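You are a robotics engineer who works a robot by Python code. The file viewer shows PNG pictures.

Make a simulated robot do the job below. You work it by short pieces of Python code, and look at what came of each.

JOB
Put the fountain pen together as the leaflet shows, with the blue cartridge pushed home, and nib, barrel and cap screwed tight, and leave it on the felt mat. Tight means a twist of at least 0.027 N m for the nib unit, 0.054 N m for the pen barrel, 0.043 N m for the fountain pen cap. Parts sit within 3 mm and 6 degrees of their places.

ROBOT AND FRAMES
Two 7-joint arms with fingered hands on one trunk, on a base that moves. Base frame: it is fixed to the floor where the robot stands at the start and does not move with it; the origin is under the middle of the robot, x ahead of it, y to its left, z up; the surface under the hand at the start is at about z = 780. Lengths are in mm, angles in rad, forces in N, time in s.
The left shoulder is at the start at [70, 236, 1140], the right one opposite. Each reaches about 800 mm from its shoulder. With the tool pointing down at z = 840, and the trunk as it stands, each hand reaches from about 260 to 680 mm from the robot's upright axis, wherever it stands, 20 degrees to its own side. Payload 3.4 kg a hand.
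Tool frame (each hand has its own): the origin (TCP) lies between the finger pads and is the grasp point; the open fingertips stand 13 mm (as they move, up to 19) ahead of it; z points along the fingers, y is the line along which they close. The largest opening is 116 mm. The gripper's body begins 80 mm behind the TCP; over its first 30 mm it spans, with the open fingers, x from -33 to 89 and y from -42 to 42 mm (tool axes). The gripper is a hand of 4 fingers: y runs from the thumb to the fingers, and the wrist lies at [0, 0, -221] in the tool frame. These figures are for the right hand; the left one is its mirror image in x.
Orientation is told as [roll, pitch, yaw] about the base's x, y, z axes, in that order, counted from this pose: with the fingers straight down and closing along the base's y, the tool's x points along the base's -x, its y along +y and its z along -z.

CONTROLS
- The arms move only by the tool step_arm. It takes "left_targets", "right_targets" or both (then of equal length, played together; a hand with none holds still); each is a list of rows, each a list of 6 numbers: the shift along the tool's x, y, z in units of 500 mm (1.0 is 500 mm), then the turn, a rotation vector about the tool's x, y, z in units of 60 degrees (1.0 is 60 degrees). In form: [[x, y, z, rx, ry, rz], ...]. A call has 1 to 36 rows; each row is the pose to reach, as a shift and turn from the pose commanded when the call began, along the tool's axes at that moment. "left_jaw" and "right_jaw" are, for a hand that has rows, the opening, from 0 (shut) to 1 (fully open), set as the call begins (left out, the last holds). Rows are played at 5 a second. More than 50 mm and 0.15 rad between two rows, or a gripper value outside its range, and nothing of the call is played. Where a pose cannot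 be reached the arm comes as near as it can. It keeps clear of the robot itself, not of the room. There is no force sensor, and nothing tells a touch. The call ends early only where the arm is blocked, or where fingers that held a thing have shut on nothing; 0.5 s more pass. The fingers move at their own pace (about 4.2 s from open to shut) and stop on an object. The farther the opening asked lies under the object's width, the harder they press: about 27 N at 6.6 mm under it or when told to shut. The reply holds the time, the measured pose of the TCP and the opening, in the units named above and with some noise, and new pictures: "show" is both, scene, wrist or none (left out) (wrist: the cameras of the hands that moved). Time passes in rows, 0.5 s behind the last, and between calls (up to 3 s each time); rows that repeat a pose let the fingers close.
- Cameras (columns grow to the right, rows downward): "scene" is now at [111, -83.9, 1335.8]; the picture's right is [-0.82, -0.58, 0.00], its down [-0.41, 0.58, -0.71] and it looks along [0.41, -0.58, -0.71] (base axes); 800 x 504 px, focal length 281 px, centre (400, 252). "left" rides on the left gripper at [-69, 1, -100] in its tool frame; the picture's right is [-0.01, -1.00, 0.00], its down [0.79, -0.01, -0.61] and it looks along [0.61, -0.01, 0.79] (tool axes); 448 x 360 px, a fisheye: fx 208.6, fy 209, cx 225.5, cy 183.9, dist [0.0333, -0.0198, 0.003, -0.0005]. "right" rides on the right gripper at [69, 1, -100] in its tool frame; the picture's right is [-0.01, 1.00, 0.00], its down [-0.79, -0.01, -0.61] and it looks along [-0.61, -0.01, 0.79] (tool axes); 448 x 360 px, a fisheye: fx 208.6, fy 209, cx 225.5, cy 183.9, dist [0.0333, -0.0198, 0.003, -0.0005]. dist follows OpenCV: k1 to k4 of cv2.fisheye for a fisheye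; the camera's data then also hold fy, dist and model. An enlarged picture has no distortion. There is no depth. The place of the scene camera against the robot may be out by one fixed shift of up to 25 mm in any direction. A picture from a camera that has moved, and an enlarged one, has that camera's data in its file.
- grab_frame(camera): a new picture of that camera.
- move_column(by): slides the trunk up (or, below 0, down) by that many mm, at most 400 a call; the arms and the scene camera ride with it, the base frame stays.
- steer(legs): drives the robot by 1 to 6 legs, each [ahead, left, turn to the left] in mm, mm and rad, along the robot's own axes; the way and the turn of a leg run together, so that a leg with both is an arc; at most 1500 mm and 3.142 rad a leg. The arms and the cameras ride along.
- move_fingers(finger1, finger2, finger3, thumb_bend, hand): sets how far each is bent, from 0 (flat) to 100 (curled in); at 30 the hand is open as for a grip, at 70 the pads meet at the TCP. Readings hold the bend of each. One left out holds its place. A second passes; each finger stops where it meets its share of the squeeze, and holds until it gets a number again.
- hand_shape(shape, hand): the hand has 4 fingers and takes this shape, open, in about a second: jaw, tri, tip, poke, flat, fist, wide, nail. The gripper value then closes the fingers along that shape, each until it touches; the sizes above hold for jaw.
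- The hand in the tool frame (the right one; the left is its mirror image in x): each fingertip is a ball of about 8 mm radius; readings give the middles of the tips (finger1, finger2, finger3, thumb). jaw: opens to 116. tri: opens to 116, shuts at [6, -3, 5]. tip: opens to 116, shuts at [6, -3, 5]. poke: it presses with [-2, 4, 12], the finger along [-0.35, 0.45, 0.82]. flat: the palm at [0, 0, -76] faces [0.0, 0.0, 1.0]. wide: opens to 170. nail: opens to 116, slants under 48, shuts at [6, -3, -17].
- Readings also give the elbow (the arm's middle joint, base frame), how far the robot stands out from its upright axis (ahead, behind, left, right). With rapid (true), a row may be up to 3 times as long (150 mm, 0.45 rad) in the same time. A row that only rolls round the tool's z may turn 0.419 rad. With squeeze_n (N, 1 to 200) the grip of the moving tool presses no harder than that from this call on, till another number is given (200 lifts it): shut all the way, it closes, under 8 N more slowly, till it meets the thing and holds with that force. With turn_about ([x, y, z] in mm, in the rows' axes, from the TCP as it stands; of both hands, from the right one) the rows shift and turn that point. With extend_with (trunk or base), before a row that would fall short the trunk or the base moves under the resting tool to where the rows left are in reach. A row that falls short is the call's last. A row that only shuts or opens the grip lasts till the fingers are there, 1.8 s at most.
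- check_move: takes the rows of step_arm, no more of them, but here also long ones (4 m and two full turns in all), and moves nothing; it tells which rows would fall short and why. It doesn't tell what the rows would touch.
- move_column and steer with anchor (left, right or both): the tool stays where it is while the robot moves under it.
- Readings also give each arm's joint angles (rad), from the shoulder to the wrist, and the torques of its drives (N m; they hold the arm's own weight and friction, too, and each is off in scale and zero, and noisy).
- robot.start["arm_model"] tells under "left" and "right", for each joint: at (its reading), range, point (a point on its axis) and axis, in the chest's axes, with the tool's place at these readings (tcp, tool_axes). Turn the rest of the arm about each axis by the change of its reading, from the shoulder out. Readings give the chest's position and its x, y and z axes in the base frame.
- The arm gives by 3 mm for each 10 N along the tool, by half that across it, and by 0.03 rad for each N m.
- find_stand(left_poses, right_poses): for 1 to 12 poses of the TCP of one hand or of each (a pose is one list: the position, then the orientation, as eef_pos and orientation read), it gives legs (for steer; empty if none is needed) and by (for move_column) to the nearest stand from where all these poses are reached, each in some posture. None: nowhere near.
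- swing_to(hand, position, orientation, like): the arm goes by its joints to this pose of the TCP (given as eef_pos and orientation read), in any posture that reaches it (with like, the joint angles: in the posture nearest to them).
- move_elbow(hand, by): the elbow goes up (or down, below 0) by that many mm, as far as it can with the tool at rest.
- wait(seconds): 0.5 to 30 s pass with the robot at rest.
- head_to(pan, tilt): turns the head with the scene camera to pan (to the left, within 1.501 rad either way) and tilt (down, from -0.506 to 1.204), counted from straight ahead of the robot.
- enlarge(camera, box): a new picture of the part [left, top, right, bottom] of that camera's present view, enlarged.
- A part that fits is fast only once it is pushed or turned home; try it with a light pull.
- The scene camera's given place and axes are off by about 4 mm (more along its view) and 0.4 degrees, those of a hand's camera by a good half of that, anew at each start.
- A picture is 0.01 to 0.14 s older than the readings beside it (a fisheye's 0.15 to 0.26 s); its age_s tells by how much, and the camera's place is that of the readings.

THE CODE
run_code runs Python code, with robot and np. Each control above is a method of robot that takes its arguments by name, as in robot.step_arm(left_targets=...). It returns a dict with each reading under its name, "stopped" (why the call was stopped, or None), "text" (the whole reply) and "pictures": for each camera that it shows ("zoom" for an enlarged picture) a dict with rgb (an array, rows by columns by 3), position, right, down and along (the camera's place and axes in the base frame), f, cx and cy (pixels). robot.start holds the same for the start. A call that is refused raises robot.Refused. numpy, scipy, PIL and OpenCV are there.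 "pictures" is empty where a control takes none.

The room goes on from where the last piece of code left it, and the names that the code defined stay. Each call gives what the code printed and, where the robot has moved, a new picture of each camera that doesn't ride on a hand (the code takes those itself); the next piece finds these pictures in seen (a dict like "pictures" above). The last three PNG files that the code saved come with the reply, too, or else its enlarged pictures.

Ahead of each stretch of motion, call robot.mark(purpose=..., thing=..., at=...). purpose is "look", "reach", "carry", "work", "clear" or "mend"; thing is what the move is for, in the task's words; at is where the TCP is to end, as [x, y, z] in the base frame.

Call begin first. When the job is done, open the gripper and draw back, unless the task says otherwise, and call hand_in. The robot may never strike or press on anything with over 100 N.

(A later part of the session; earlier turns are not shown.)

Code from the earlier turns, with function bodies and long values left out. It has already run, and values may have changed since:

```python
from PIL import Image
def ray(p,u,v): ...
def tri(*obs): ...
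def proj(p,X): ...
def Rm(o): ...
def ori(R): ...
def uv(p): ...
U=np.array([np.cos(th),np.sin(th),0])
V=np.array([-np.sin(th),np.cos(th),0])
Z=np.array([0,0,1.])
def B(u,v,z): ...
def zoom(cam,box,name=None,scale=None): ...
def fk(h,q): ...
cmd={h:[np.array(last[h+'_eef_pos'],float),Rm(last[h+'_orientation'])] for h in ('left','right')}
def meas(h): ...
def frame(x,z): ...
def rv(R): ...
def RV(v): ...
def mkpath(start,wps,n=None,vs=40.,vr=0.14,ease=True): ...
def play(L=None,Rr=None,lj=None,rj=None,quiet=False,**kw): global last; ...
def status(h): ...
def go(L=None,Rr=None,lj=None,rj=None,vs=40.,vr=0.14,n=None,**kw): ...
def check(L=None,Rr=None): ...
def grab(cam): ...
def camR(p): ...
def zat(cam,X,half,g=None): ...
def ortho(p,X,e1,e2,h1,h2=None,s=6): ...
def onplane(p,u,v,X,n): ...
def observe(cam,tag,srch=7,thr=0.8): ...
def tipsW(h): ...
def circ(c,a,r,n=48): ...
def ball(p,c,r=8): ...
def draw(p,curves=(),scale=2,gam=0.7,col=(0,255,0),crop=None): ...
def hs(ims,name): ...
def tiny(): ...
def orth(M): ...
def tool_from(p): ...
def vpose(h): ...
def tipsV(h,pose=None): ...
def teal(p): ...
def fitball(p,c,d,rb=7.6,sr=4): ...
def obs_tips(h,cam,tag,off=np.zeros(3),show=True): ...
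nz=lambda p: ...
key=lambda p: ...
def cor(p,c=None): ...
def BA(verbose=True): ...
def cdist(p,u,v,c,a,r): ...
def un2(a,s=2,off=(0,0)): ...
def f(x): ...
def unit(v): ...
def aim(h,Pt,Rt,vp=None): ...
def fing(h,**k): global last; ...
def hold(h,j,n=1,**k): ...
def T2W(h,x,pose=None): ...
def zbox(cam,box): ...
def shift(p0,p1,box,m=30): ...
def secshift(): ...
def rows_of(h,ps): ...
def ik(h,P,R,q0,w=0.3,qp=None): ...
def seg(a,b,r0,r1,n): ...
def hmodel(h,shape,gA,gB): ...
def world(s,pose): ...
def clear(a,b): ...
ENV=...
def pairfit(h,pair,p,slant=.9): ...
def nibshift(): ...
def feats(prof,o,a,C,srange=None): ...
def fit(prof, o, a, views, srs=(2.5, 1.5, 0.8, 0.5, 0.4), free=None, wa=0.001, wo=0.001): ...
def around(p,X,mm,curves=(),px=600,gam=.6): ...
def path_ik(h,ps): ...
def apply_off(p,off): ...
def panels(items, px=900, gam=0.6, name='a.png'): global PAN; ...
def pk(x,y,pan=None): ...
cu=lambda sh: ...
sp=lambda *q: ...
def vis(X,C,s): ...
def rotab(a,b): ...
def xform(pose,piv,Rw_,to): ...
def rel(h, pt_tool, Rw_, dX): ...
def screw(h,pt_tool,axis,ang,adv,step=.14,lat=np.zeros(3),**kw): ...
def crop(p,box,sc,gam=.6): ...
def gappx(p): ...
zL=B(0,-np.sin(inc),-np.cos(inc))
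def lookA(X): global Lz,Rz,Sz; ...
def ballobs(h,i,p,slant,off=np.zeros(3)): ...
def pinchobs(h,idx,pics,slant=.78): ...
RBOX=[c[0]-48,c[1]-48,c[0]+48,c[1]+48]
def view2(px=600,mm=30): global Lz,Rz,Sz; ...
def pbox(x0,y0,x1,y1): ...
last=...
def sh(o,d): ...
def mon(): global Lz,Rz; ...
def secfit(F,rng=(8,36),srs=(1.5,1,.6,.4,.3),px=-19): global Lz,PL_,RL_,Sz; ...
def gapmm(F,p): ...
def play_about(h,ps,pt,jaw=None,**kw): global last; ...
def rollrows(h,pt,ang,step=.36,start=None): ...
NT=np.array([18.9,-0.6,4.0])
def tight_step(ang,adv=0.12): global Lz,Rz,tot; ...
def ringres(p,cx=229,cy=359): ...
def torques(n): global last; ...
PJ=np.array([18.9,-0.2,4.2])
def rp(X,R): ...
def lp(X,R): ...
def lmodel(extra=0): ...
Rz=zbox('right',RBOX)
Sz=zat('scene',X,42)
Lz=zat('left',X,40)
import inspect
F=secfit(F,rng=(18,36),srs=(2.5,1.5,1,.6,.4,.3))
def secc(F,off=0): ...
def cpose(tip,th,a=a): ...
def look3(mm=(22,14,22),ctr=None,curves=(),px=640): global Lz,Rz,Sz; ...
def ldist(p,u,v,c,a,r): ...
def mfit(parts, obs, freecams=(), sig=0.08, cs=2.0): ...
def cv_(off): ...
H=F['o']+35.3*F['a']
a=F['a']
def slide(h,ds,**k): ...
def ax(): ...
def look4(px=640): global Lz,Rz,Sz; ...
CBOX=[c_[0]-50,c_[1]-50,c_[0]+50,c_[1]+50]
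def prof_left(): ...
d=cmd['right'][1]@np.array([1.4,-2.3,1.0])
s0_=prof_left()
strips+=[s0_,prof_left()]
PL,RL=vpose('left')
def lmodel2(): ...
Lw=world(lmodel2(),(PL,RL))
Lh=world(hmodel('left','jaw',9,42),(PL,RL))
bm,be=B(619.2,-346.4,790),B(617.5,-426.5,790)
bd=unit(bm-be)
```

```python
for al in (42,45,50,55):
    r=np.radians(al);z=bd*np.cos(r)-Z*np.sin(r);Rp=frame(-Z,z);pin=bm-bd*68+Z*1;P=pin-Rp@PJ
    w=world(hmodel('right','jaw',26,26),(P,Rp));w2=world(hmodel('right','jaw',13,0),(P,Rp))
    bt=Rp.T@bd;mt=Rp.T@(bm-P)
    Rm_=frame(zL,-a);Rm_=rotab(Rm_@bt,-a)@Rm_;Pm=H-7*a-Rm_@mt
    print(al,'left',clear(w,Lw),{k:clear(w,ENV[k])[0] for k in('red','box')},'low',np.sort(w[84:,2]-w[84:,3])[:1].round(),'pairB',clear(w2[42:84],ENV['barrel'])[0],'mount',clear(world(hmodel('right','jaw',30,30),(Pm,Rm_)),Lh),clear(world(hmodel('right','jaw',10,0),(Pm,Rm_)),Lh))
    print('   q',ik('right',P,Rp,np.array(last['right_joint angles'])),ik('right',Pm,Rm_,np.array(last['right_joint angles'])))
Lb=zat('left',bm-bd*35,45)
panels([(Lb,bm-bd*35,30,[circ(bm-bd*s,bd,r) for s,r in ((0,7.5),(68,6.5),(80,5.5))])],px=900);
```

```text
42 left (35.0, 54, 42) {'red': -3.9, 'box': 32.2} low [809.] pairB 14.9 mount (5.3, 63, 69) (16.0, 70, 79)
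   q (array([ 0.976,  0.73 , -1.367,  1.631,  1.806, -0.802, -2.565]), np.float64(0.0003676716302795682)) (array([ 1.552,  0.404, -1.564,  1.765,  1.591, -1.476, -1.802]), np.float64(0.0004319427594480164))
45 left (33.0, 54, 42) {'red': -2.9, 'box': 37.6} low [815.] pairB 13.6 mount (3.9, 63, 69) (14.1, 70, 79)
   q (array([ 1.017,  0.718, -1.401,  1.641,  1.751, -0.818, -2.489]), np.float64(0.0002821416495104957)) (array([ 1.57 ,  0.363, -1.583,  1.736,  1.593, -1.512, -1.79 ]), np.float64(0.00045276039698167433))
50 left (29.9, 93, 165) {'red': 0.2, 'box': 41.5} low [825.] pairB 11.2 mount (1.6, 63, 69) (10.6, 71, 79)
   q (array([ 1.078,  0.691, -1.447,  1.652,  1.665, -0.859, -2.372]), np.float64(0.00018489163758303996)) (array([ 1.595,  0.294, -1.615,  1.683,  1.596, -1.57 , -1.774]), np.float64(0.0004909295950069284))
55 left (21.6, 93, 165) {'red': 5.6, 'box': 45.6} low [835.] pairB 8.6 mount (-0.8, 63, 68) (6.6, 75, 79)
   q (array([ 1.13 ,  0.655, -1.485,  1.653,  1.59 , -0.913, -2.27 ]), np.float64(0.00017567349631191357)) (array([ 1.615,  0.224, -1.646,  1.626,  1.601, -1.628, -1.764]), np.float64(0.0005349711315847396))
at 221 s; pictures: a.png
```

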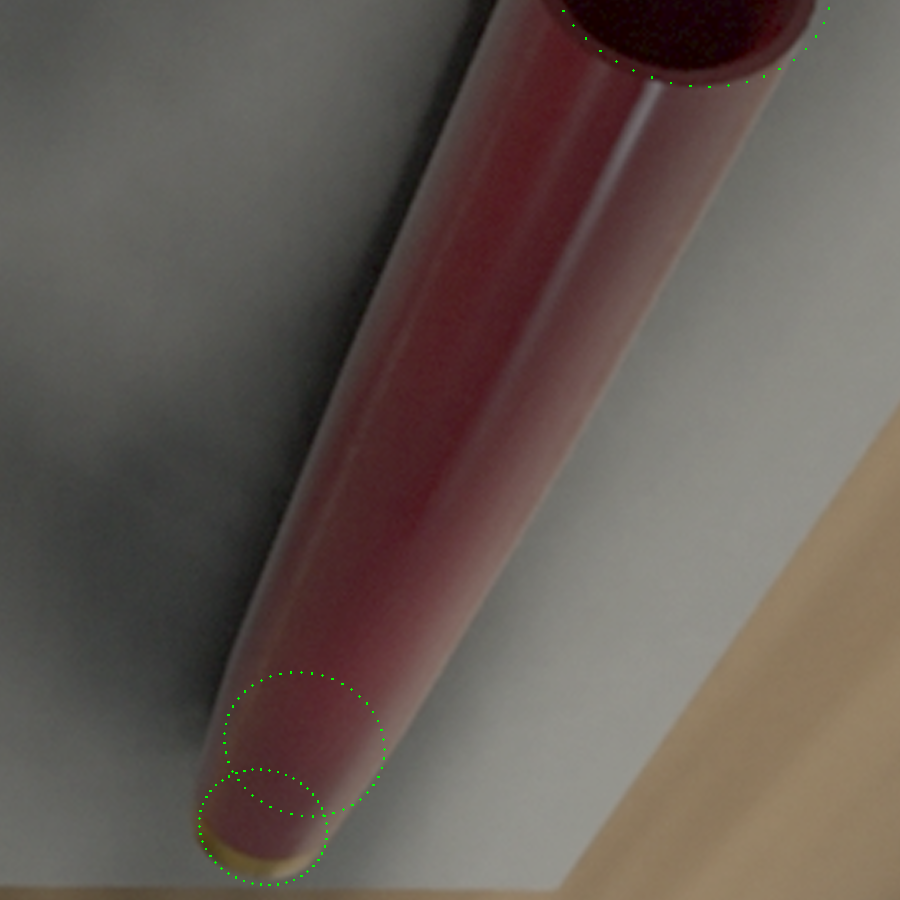

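```python
r=np.radians(45);bd2=RV(Z*np.radians(7))@bd;z=bd2*np.cos(r)-Z*np.sin(r);Rp=frame(-Z,z);pin=bm-bd*69+Z*1-U*.5;Pp=pin-Rp@PJ
print(uv(bd2));PR,RR=vpose('right')
hov=(Pp+Z*12,Rp)
w1=(PR+16*a+B(6,0,0),RR);w2=(B(612,-425,875),RR@RV(rv(RR.T@Rp)*.6))
wps=[aim('right',*w,vp=(PR,RR)) for w in (w1,w2,hov)]
path=mkpath(cmd['right'],wps,vs=20,vr=.1)
hm=hmodel('right','jaw',28,28)
for p in path+[(Pp,Rp)]:
    w=world(hm,p);print(uv(p[0]).round(),clear(w,Lw),{k:clear(w,v)[0] for k,v in ENV.items() if k!='blue'})
check(None,path);tiny()
```

```text
[-0.101  0.995  0.   ]
[ 578. -397.  922.] (4.8, 0, 165) {'red': 82.4, 'box': 75.4, 'barrel': 101.5, 'cap': 146.5}
[ 587. -410.  920.] (10.1, 0, 165) {'red': 79.4, 'box': 66.3, 'barrel': 98.6, 'cap': 153.8}
[ 600. -421.  903.] (6.2, 42, 165) {'red': 62.9, 'box': 47.1, 'barrel': 82.2, 'cap': 150.5}
[ 611. -427.  882.] (11.6, 43, 165) {'red': 44.0, 'box': 30.6, 'barrel': 63.9, 'cap': 140.4}
[ 615. -425.  864.] (13.7, 42, 63) {'red': 29.0, 'box': 24.8, 'barrel': 47.4, 'cap': 127.6}
[ 617. -419.  845.] (18.2, 42, 63) {'red': 16.4, 'box': 27.7, 'barrel': 29.6, 'cap': 112.4}
[ 617. -411.  829.] (24.5, 47, 63) {'red': 10.8, 'box': 34.9, 'barrel': 15.5, 'cap': 98.4}
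[ 616. -407.  822.] (27.4, 47, 63) {'red': 9.8, 'box': 39.1, 'barrel': 10.8, 'cap': 90.9}
[ 616. -405.  807.] (37.6, 54, 42) {'red': 9.9, 'box': 40.4, 'barrel': 5.1, 'cap': 84.8}
every row is in reach
right fingertips at the last pose, as now bent (base frame): [[398.0, -621.0, 806.0], [409.0, -596.0, 832.0], [419.0, -599.0, 832.0], [415.0, -625.0, 806.0]]
at 221 s; pictures: scene, t.png
```

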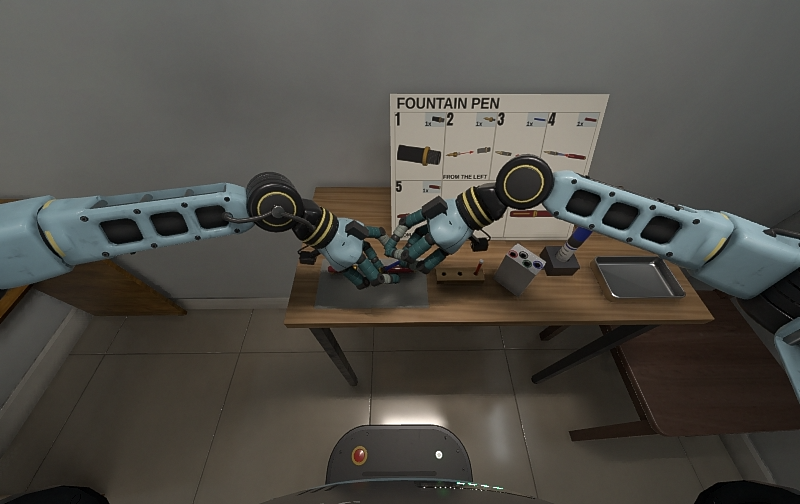

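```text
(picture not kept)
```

```python
w1=(PR+22*a+B(3,0,0),RR);w2=(B(616,-433,888),RR@RV(rv(RR.T@Rp)*.7))
wps=[aim('right',*w,vp=(PR,RR)) for w in (w1,w2,hov)]
robot.mark(purpose='clear',thing='blue cartridge',at=list(map(float,wps[0][0])))
slide('right',[-a*2,-a*2.5],rj=26,quiet=True)
path=mkpath(cmd['right'],wps,vs=20,vr=.1)
print([clear(world(hm,p),Lw)[0] for p in mkpath(cmd['right'],wps,vs=8)])
robot.mark(purpose='reach',thing='pen barrel',at=list(map(float,Pp)))
play(None,path+path[-1:])
PR,RR=vpose('right');print(uv(PR+RR@PJ),uv(pin))
def lookb(px=640):
    global Sz,Rz,Lz
    c=T2W('right',PJ);Sz=zat('scene',c,42);Rz=zbox('right',RBOX);Lz=zat('left',c,37)
    cu=[circ(bm-bd*s,bd,r) for s,r in ((0,7.5),(69,6.4),(80,5.3))]
    panels([(Sz,c,35,cu),(Rz,c,25,cu),(Lz,c,28,cu)],px=px)
lookb()
Image.fromarray(zat('scene',B(610,-550,830),42)['rgb']).save('b.png')
```

```text
[5.6, 7.1, 10.5, 13.2, 15.2, 17.8, 20.2, 17.2, 16.2, 17.0, 18.7, 20.1, 21.0, 22.3, 20.7, 19.0, 18.1, 18.3, 19.8, 22.2, 24.5, 26.2, 27.4]
right t 224.2 pos [ 615.707 -404.46   821.1  ] err [-0.585  2.282 -0.428] [ 0.001 -0.004  0.006] gap 26.7 bend [61.0, 61.0, 61.0, 61.0] 
  tips [[19.3, 20.6, 3.8], [-19.5, 20.8, 4.5], [-18.7, -21.8, 4.7], [18.5, -20.8, 3.5]] 
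  q [1.037, 0.689, -1.363, 1.604, 1.812, -0.937, -2.604] tau [15.87, 0.47, 8.43, 1.69, 0.25, 0.3, 0.12]
[ 617.791 -415.333  805.182] [ 617.236 -415.384  791.   ]
at 224 s; pictures: scene, a.png, b.png
```

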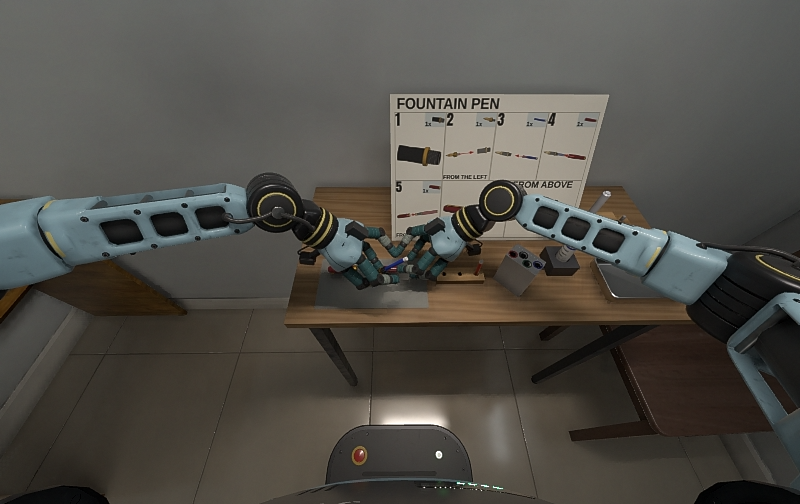

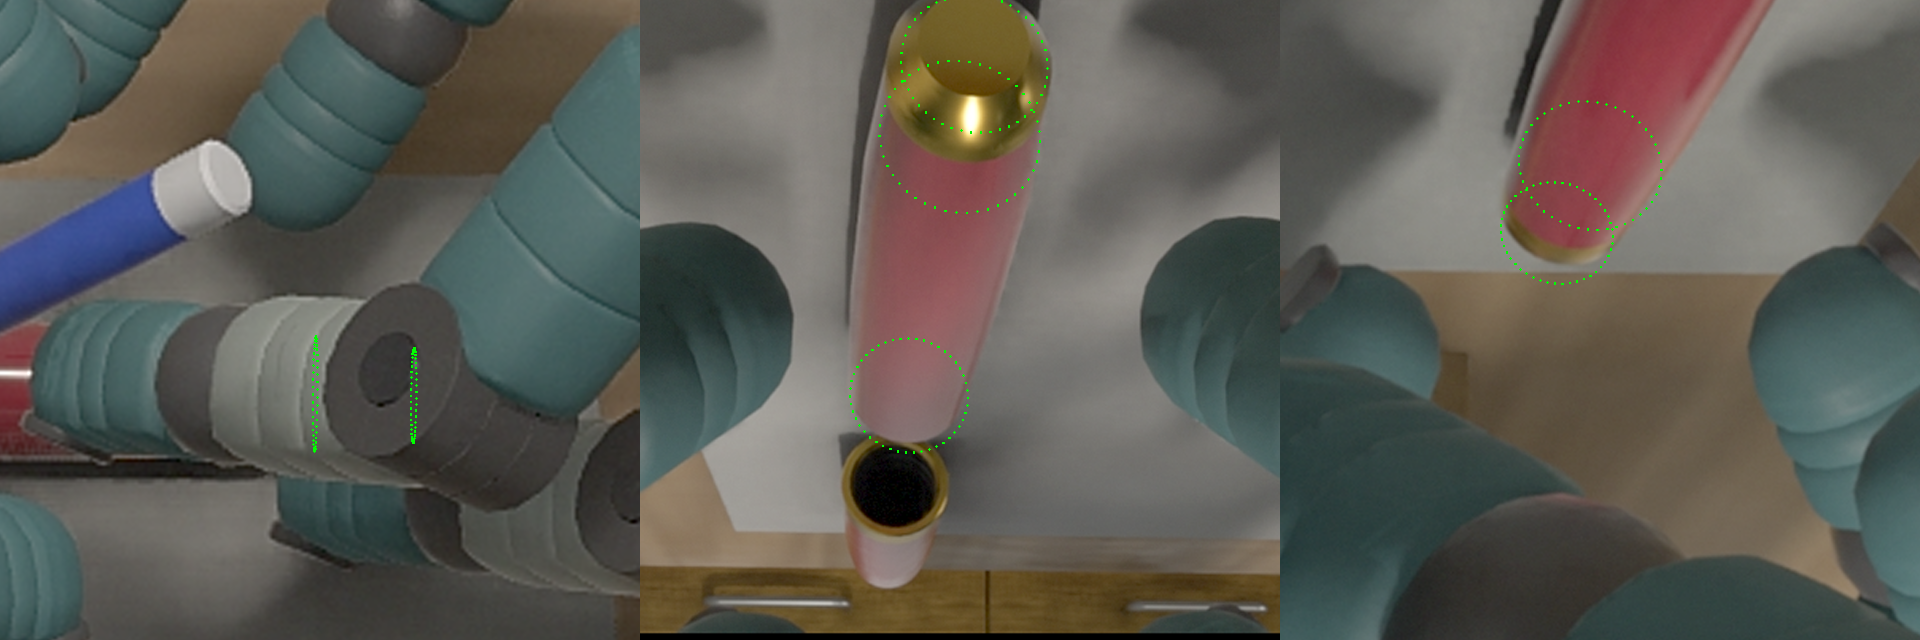

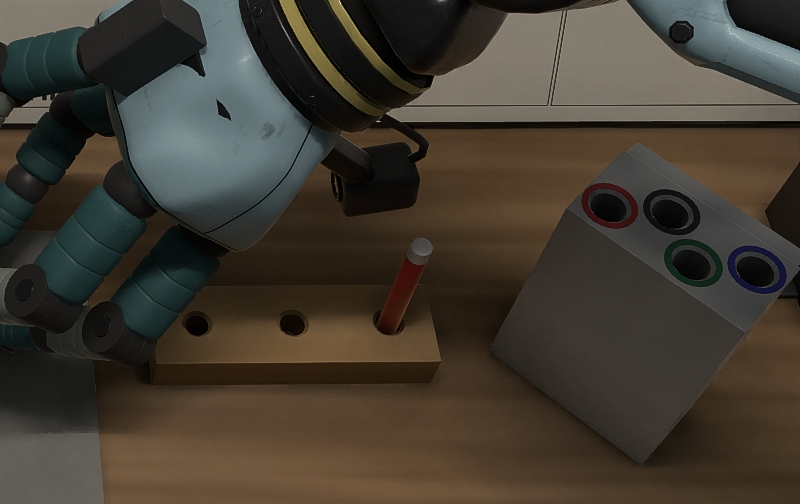

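```python
slide('right',[-Z*x for x in (5,10,13,14)]);print(uv(T2W('right',PJ)))
t0_=np.array(last['right_joint torques'])
lookb()
```

```text
right t 225.3 pos [ 616.756 -404.885  808.2  ] err [0.464 1.856 0.672] [-0.001 -0.005  0.006] gap 26.7 bend [61.0, 61.0, 61.0, 61.0] 
  tips [[19.3, 20.6, 3.8], [-19.5, 20.8, 4.5], [-18.7, -21.8, 4.7], [18.5, -20.8, 3.5]] 
  q [1.012, 0.675, -1.365, 1.573, 1.808, -0.927, -2.635] tau [15.26, 0.82, 8.29, 1.25, 0.29, 0.07, -0.03]
[ 617.869 -416.902  791.932]
at 225 s; pictures: scene, a.png
```

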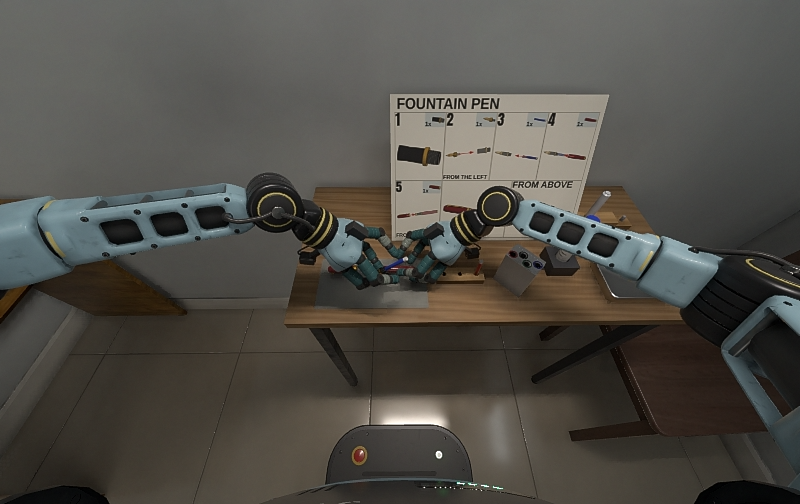

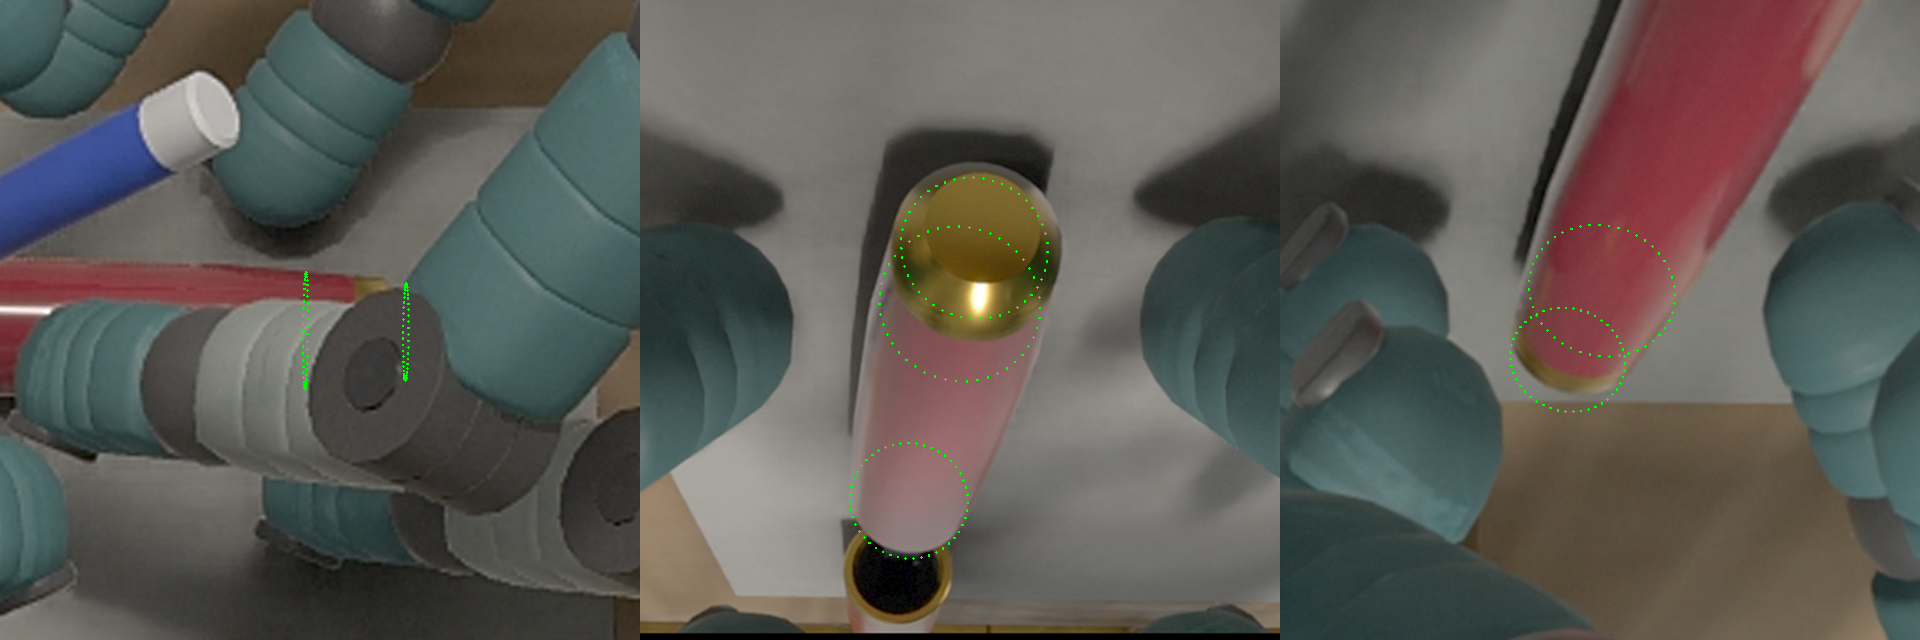

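```python
slide('right',[-Z*1.6+V*1,-Z*2.3+V*1.5]);print(uv(T2W('right',PJ)))
lookb()
```

```text
right t 226.0 pos [ 617.089 -403.876  808.   ] err [0.797 1.366 2.772] [-0.    -0.002  0.007] gap 27.3 bend [61.0, 61.0, 61.0, 61.0] 
  tips [[19.3, 20.6, 3.8], [-19.5, 20.8, 4.5], [-18.7, -21.8, 4.7], [18.5, -20.8, 3.5]] 
  q [1.012, 0.67, -1.365, 1.567, 1.806, -0.929, -2.635] tau [13.98, -0.27, 4.92, 0.46, -0.36, 0.03, -0.01]
[ 617.639 -415.152  790.596]
at 226 s; pictures: scene, a.png
```

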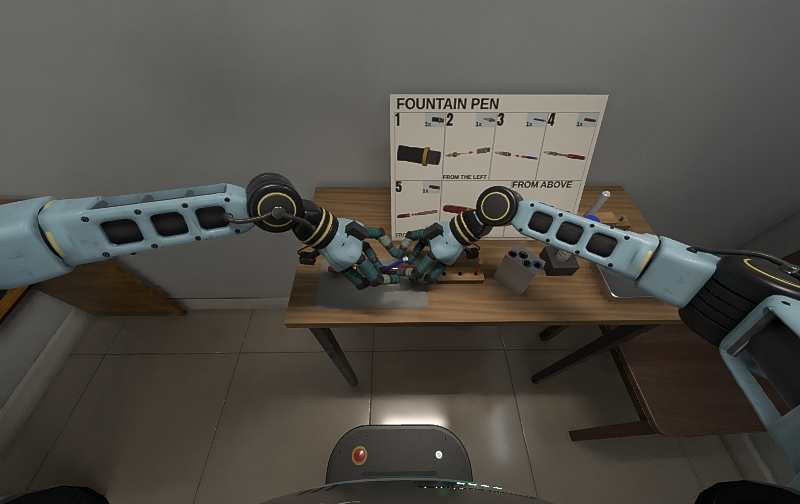

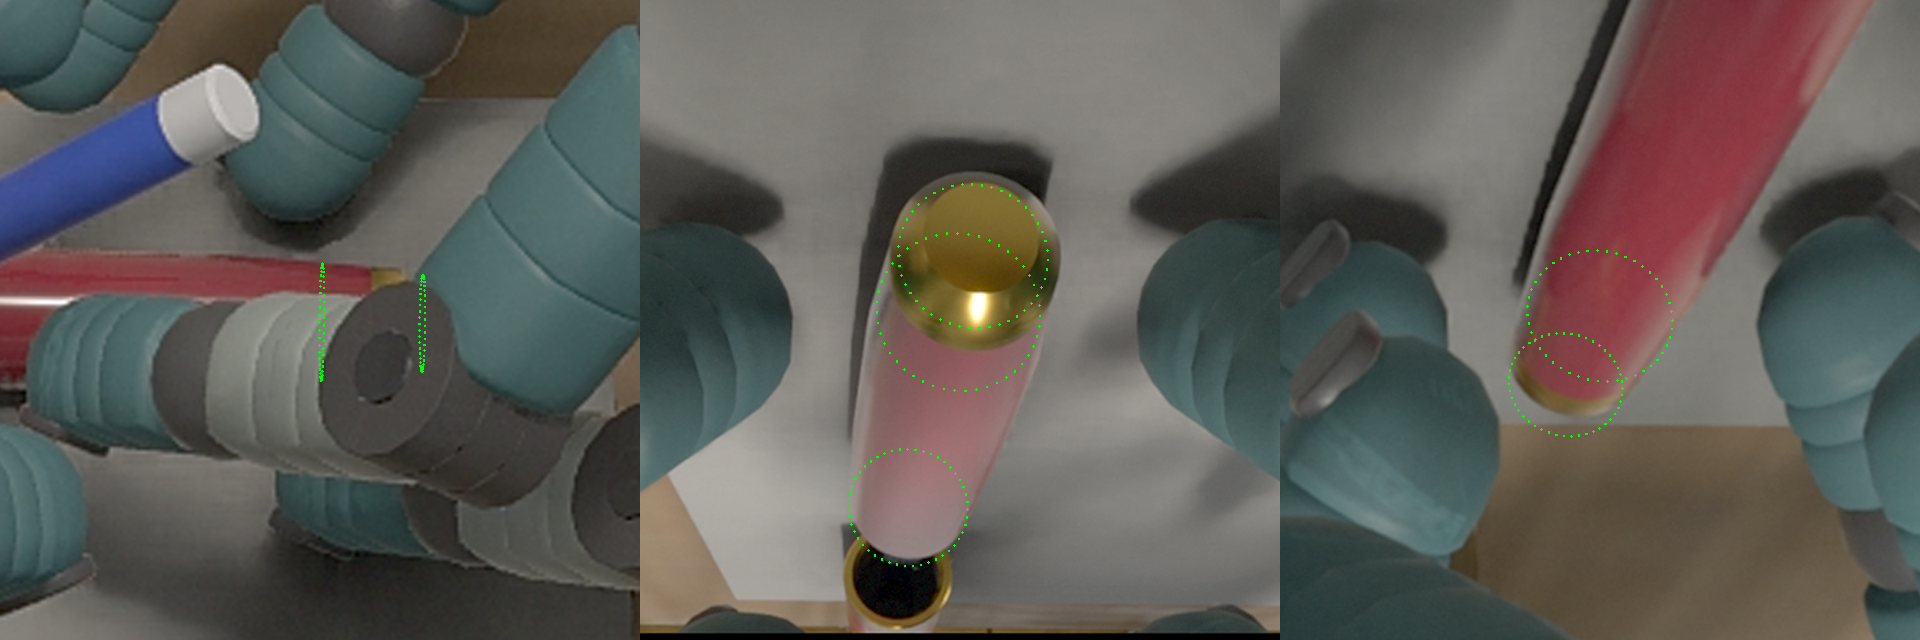

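```python
slide('right',[Z*1.5-V*.7]*2,rj=0,squeeze_n=8)
lookb()
```

```text
right t 227.0 pos [ 616.866 -403.862  808.4  ] err [0.574 2.08  1.672] [-0.004 -0.004  0.008] gap 8.9 bend [62.0, 68.0, 69.0, 67.0] 
  tips [[18.9, 19.5, 5.6], [-19.3, 11.7, 3.8], [-18.9, -8.7, 4.3], [17.7, -11.0, 3.5]] 
  q [1.012, 0.672, -1.363, 1.569, 1.808, -0.93, -2.634] tau [14.5, 0.38, 6.84, 0.35, -0.32, 0.14, -0.09]
at 227 s; pictures: scene, a.png
```

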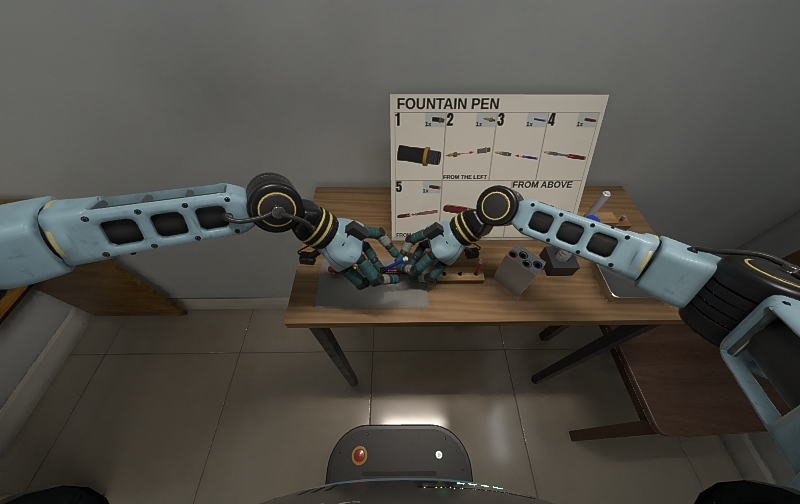

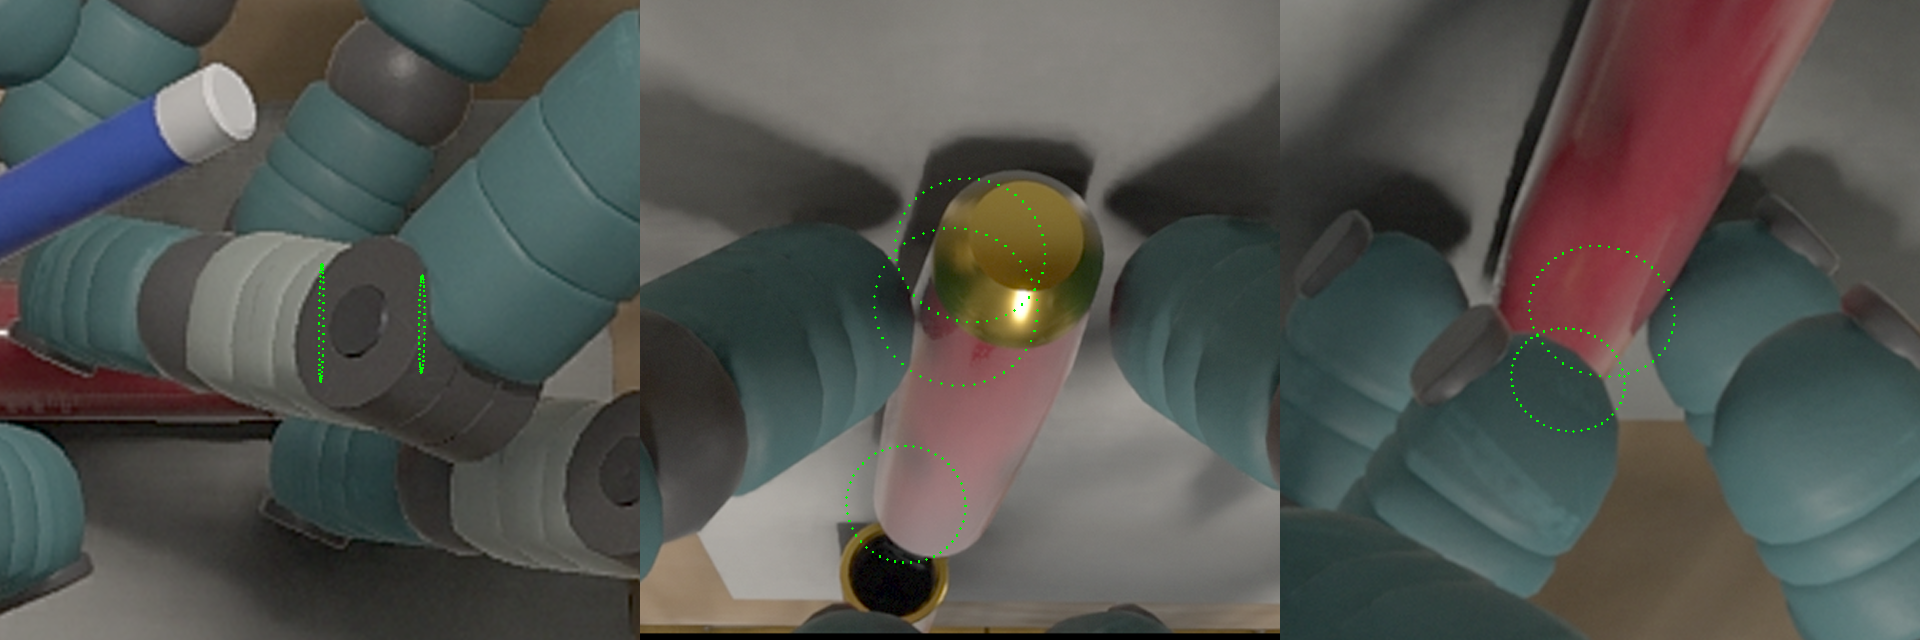

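```python
slide('right',[Z*.3])
lookb()
```

```text
right t 227.9 pos [ 616.866 -403.862  808.2  ] err [0.574 2.08  1.172] [-0.    -0.004  0.009] gap 2.1 bend [63.0, 71.0, 72.0, 71.0] 
  tips [[19.1, 17.9, 3.9], [-19.4, 6.8, 3.8], [-18.9, -3.3, 4.0], [18.0, -6.3, 4.2]] 
  q [1.012, 0.672, -1.363, 1.569, 1.806, -0.929, -2.634] tau [16.53, 1.03, 7.23, 1.48, -0.07, 0.34, 0.06]
at 228 s; pictures: scene, a.png
```

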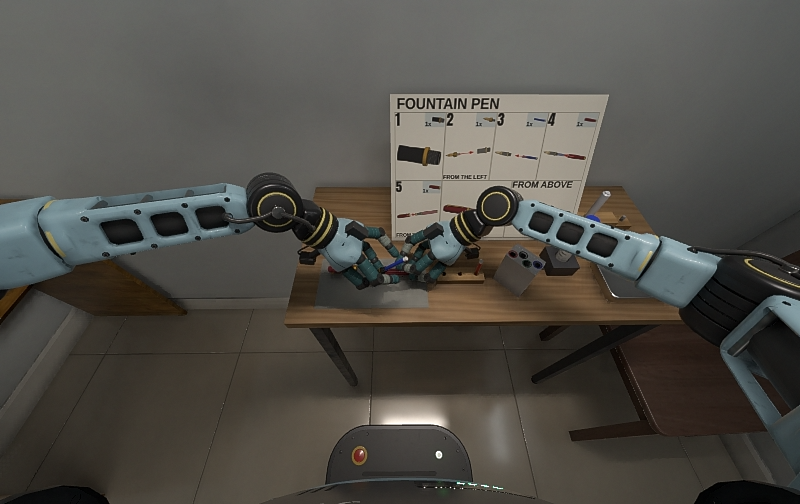

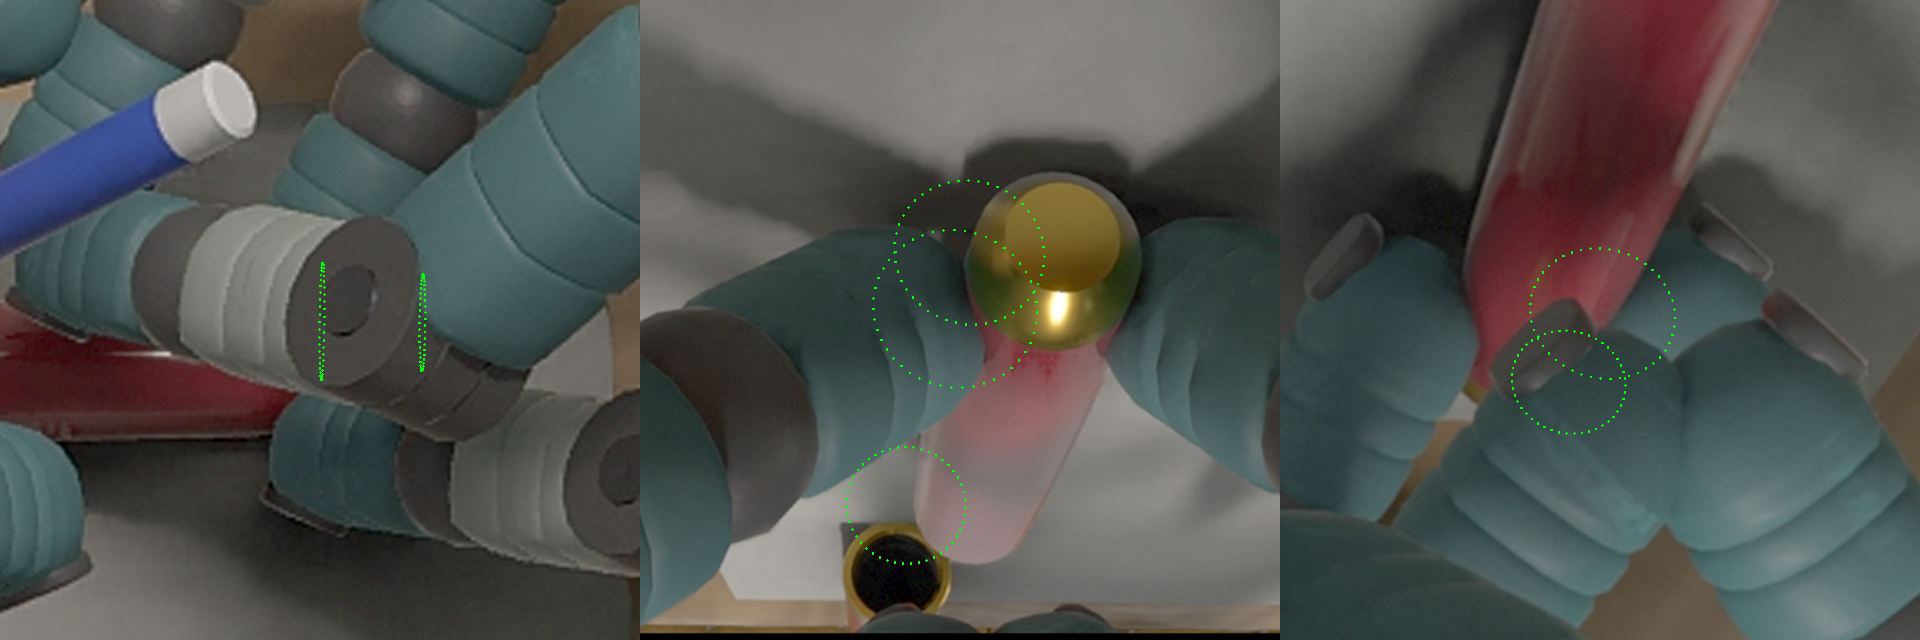

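```python
robot.mark(purpose='carry',thing='pen barrel',at=list(map(float,cmd['right'][0]+Z*16)))
slide('right',[Z*x for x in (3,8,14,16)])
lookb()
```

```text
right t 229.1 pos [ 616.242 -405.211  823.2  ] err [-0.05   0.731  0.172] [ 0.001 -0.003  0.007] gap 1.6 bend [63.0, 70.0, 71.0, 70.0] 
  tips [[18.9, 17.9, 4.7], [-18.5, 8.7, 5.2], [-18.7, -4.8, 5.0], [17.9, -6.8, 4.7]] 
  q [1.031, 0.688, -1.351, 1.606, 1.803, -0.944, -2.599] tau [17.42, 1.02, 9.05, 1.91, 0.43, 0.19, 0.0]
at 229 s; pictures: scene, a.png
```

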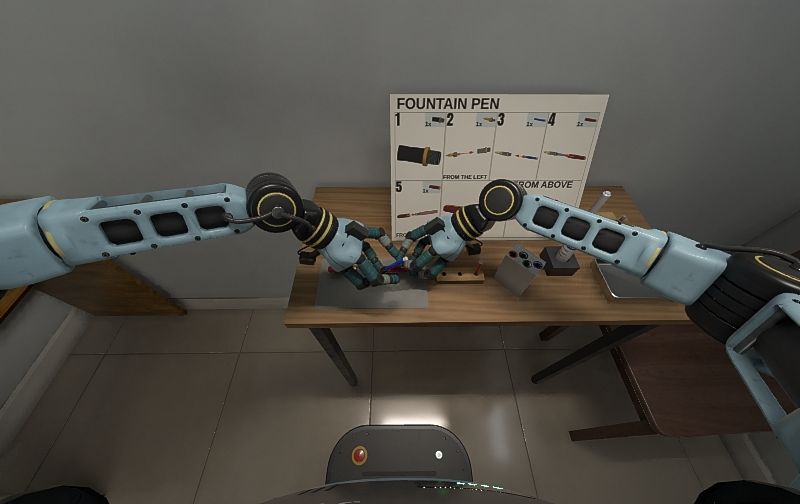

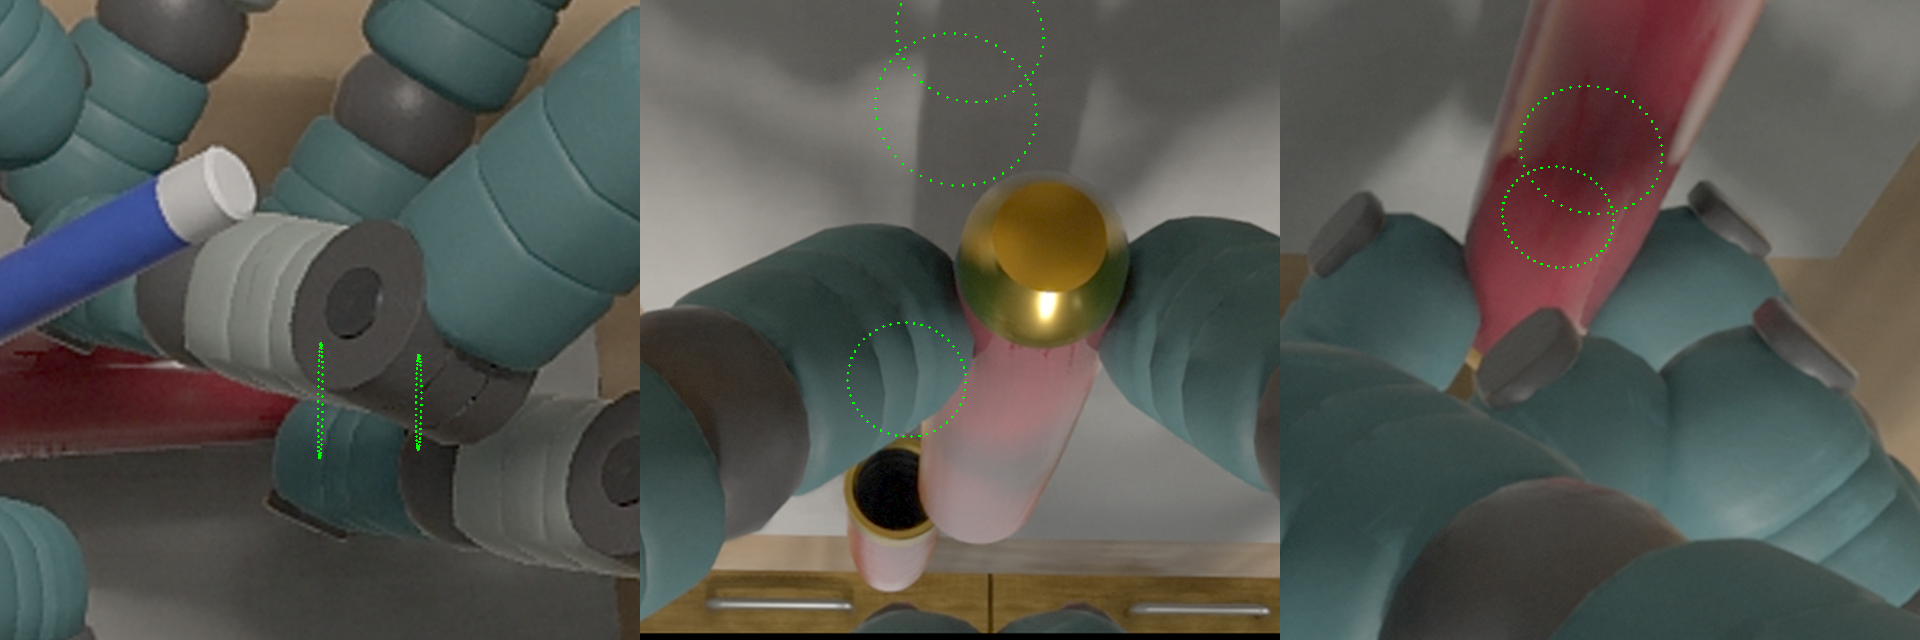

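```python
PR,RR=vpose('right');PL,RL=vpose('left')
e_r=pk(1050,237);m_r=pk(976,487)
Sm=zat('scene',B(590,-375,850),42);Lm=zat('left',B(612,-347,803),37);Lw_=zbox('left',CBOX)
panels([(Sm,H+20*a,30),(Lw_,H+17*a,30),(Lm,B(612,-347,803),18)],px=640);
```

```text
at 229 s; pictures: a.png
```

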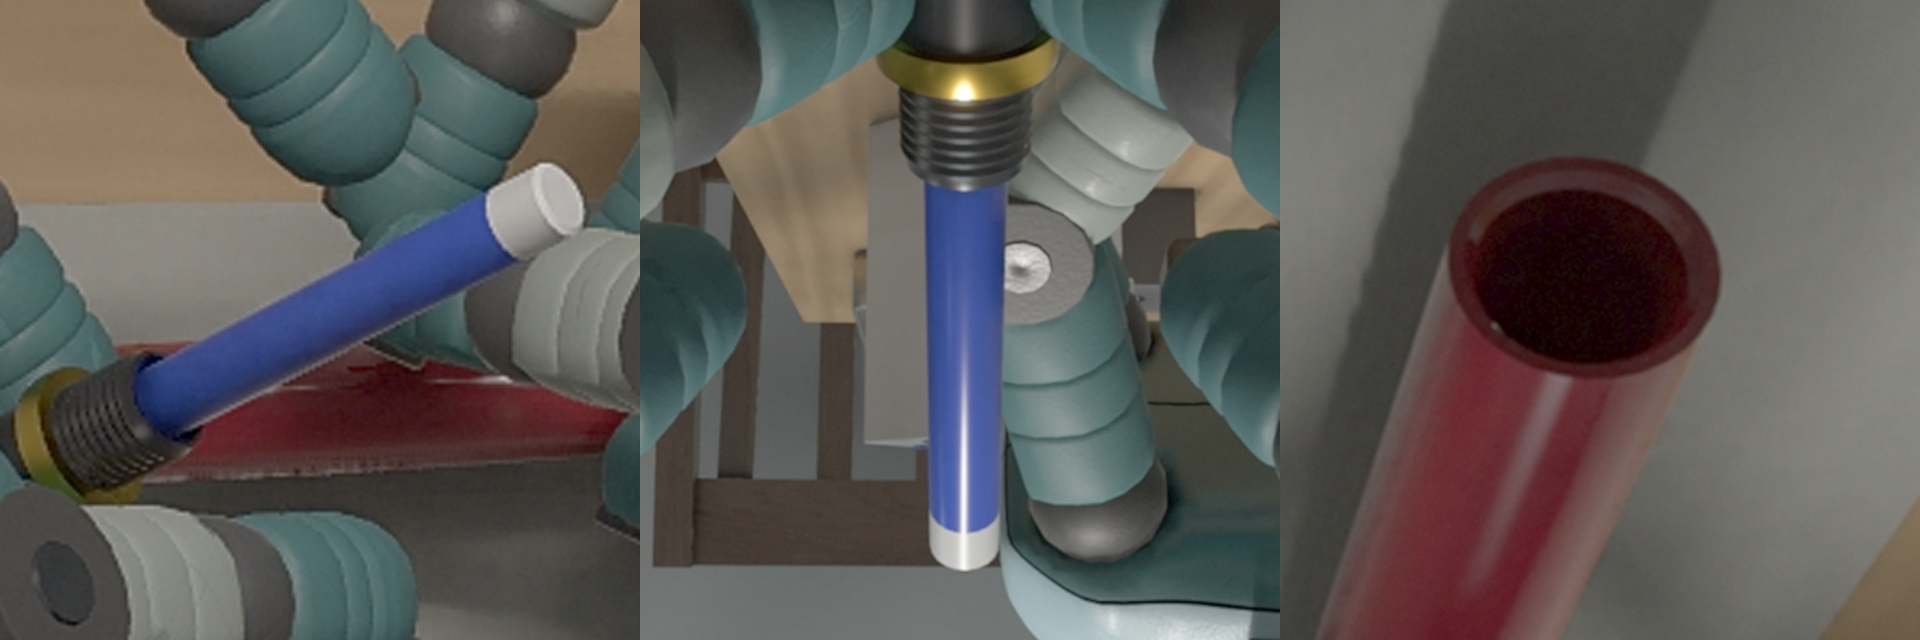

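```python
obs=[('sec',84.5,2,3.2,.3,[(531,180),(545,165),(570,180),(584,212),(572,232),(548,215),(964,571),(940,562),(988,562)]),
('sec',78.5,2,3.6,.1,[(487,205),(495,235),(515,258),(931,517),(964,532),(998,517)]),
('sec',35.4,.1,4.4,.1,[(135,390),(148,366),(145,420),(175,440),(195,432)]),
('sec',25.5,.1,7.5,.1,[(44,405),(55,380),(80,368),(880,62),(905,88),(963,100),(1025,90),(1053,62)]),
('sec',22.3,.1,7.5,.1,[(16,430),(25,465),(890,48),(963,62),(1035,50)]),
('sec',35.4,.1,5.1,.1,[(963,191)])]
ps,cof=mfit({'sec':(F['o'],F['a'],.1)},obs,('left',))
F['o'],F['a']=ps['sec'];a=F['a'];H=F['o']+35.4*a;print('left tool',RL.T@(F['o']+cof[0]+17*a-PL),RL.T@a)
m_,e=tri(m_r,pk(1585,267));print(uv(m_),e)
o,d=ray(*m_r);m_=o+d*((m_-o)@d)
o,d=ray(*e_r);ts=np.arange(90,125,.1);t=ts[np.argmin([abs(np.linalg.norm(o+d*t-m_)-80) for t in ts])];e_=o+d*t
BM=RR.T@(m_-PR);BD=RR.T@unit(m_-e_);print('mouth in tool',BM,BD,'pinch',BM-69.5*BD,uv(e_));tiny()
```

```text
rms 0.13 geom [(84.66, 3.41), (78.89, 3.62), (35.13, 4.19), (25.65, 7.22), (22.26, 7.53), (35.49, 5.16)] cam [array([-0.4,  1.1,  0.8])]
sec [ 571.038 -338.44   842.763] [ 0.022 -0.745  0.666]
left tool [-19.05   -1.499   2.625] [ 0.999 -0.018 -0.03 ]
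[ 610.027 -343.429  803.059] [0.18, 0.18]
mouth in tool [-29.1     0.035  57.543] [-0.7   -0.082  0.709] pinch [19.57   5.709  8.255] [ 611.5   -423.402  803.881]
at 229 s; pictures: t.png
```

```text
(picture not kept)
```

```python
BM=BM-1.5*(RR.T@d)
def bpose(s,th,lat=np.zeros(3)):
    R_=frame(zL,-a)@RV([0,np.pi/4,0]);R_=RV(-a*th)@rotab(R_@BD,-a)@R_;return (F['o']+s*a+lat-R_@BM,R_)
Lh=world(hmodel('left','jaw',9,42),(PL,RL));Cs=cor(Sm)['position'];Cl=cor(Lm)['position']
def vv(C,X,w):
    d=unit(X-C);t=np.clip((w[:,:3]-C)@d,0,np.linalg.norm(X-C));return round(float((np.linalg.norm(w[:,:3]-C-t[:,None]*d,axis=1)-w[:,3]).min()),1)
for th in (-.9,-.6,-.3,0,.3,.6,.9):
    p=bpose(29,th);w=world(hmodel('right','jaw',10,0),bpose(36,th))
    print(th,clear(world(hmodel('right','jaw',10,0),p),Lh),clear(world(hmodel('right','jaw',32,32),p),Lh),'vis',vv(Cs,H,w),vv(Cl,H,w),ik('right',*p,np.array(last['right_joint angles']))[0])
tiny()
```

```text
-0.9 (5.4, 42, 47) (4.2, 42, 44) vis 8.0 45.9 [ 1.338  0.57  -1.524  2.279  0.817 -1.472 -2.148]
-0.6 (10.2, 42, 47) (3.7, 42, 47) vis 11.1 45.8 [ 1.451  0.482 -1.523  2.097  1.128 -1.499 -2.023]
-0.3 (15.7, 75, 84) (6.8, 42, 47) vis 11.1 45.8 [ 1.516  0.413 -1.532  1.888  1.398 -1.514 -1.953]
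0 (13.7, 70, 78) (2.8, 63, 70) vis 12.3 45.9 [ 1.533  0.352 -1.541  1.664  1.623 -1.551 -1.91 ]
0.3 (6.7, 63, 68) (-2.1, 63, 69) vis 27.7 45.9 [ 1.512  0.297 -1.538  1.435  1.807 -1.614 -1.868]
0.6 (1.2, 63, 68) (0.1, 63, 68) vis 33.9 45.9 [ 1.463  0.247 -1.521  1.21   1.954 -1.693 -1.81 ]
0.9 (0.2, 63, 66) (4.6, 63, 64) vis 38.8 45.9 [ 1.397  0.206 -1.487  1.001  2.073 -1.772 -1.726]
at 229 s; pictures: t.png
```

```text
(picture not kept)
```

```python
thb=-.2;end=bpose(93,thb)
bmod=np.vstack([hmodel('right','jaw',20,0),np.array(seg(BM-76*BD,BM-3*BD,6.5,7.8,14))])
Lw=world(lmodel2(),(PL,RL))
def mp(m,f): R_=RR@RV(rv(RR.T@end[1])*f);return (m-R_@BM,R_)
wps=[mp(B(611,-385,822),.2),mp(B(602,-420,875),.7),bpose(100,thb,B(6,-3,-4)),end]
path=mkpath(cmd['right'],[aim('right',*w,vp=(PR,RR)) for w in wps],vs=22,vr=.1)
for p in path:
    w=world(bmod,p);print(uv(p[0]).round(),uv(p[0]+p[1]@BM).round(),clear(w,Lw),{k:clear(w,ENV[k])[0] for k in ('red','box')})
check(None,path);tiny()
```

```text
[ 617. -417.  829.] [ 611. -358.  807.] (26.4, 47, 63) {'red': 13.0, 'box': 31.8}
[ 618. -435.  841.] [ 612. -378.  815.] (33.8, 43, 63) {'red': 25.1, 'box': 20.0}
[ 616. -446.  856.] [ 610. -391.  826.] (36.3, 42, 63) {'red': 47.6, 'box': 29.6}
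[ 614. -453.  874.] [ 608. -402.  839.] (31.6, 153, 63) {'red': 68.3, 'box': 53.2}
[ 612. -459.  895.] [ 607. -411.  854.] (26.5, 153, 63) {'red': 72.2, 'box': 79.9}
[ 608. -463.  914.] [ 604. -419.  869.] (27.4, 153, 63) {'red': 81.2, 'box': 104.6}
[ 601. -463.  934.] [ 597. -424.  885.] (28.8, 153, 165) {'red': 97.0, 'box': 112.6}
[ 589. -456.  955.] [ 586. -422.  902.] (18.6, 153, 165) {'red': 119.4, 'box': 130.8}
[ 580. -447.  960.] [ 578. -416.  905.] (11.3, 153, 165) {'red': 129.9, 'box': 142.1}
[ 575. -441.  959.] [ 573. -410.  904.] (4.3, 153, 165) {'red': 134.6, 'box': 147.6}
every row is in reach
right fingertips at the last pose, as now bent (base frame): [[339.0, -644.0, 952.0], [355.0, -609.0, 954.0], [368.0, -611.0, 955.0], [363.0, -648.0, 954.0]]
at 229 s; pictures: scene, t.png
```

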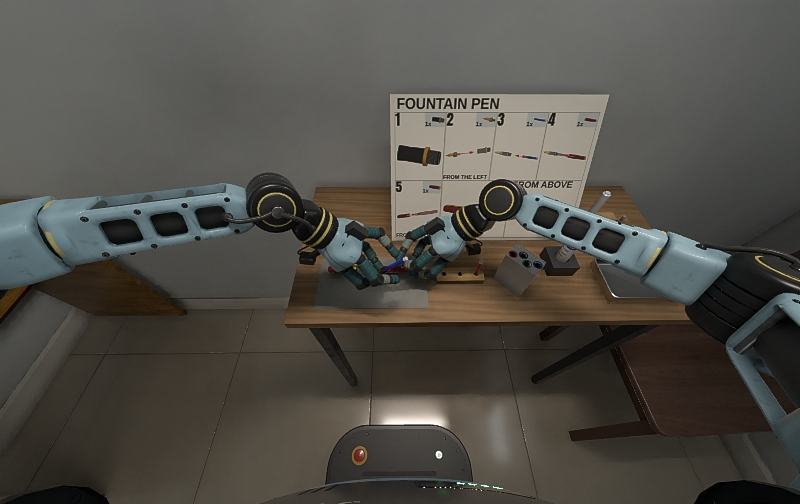

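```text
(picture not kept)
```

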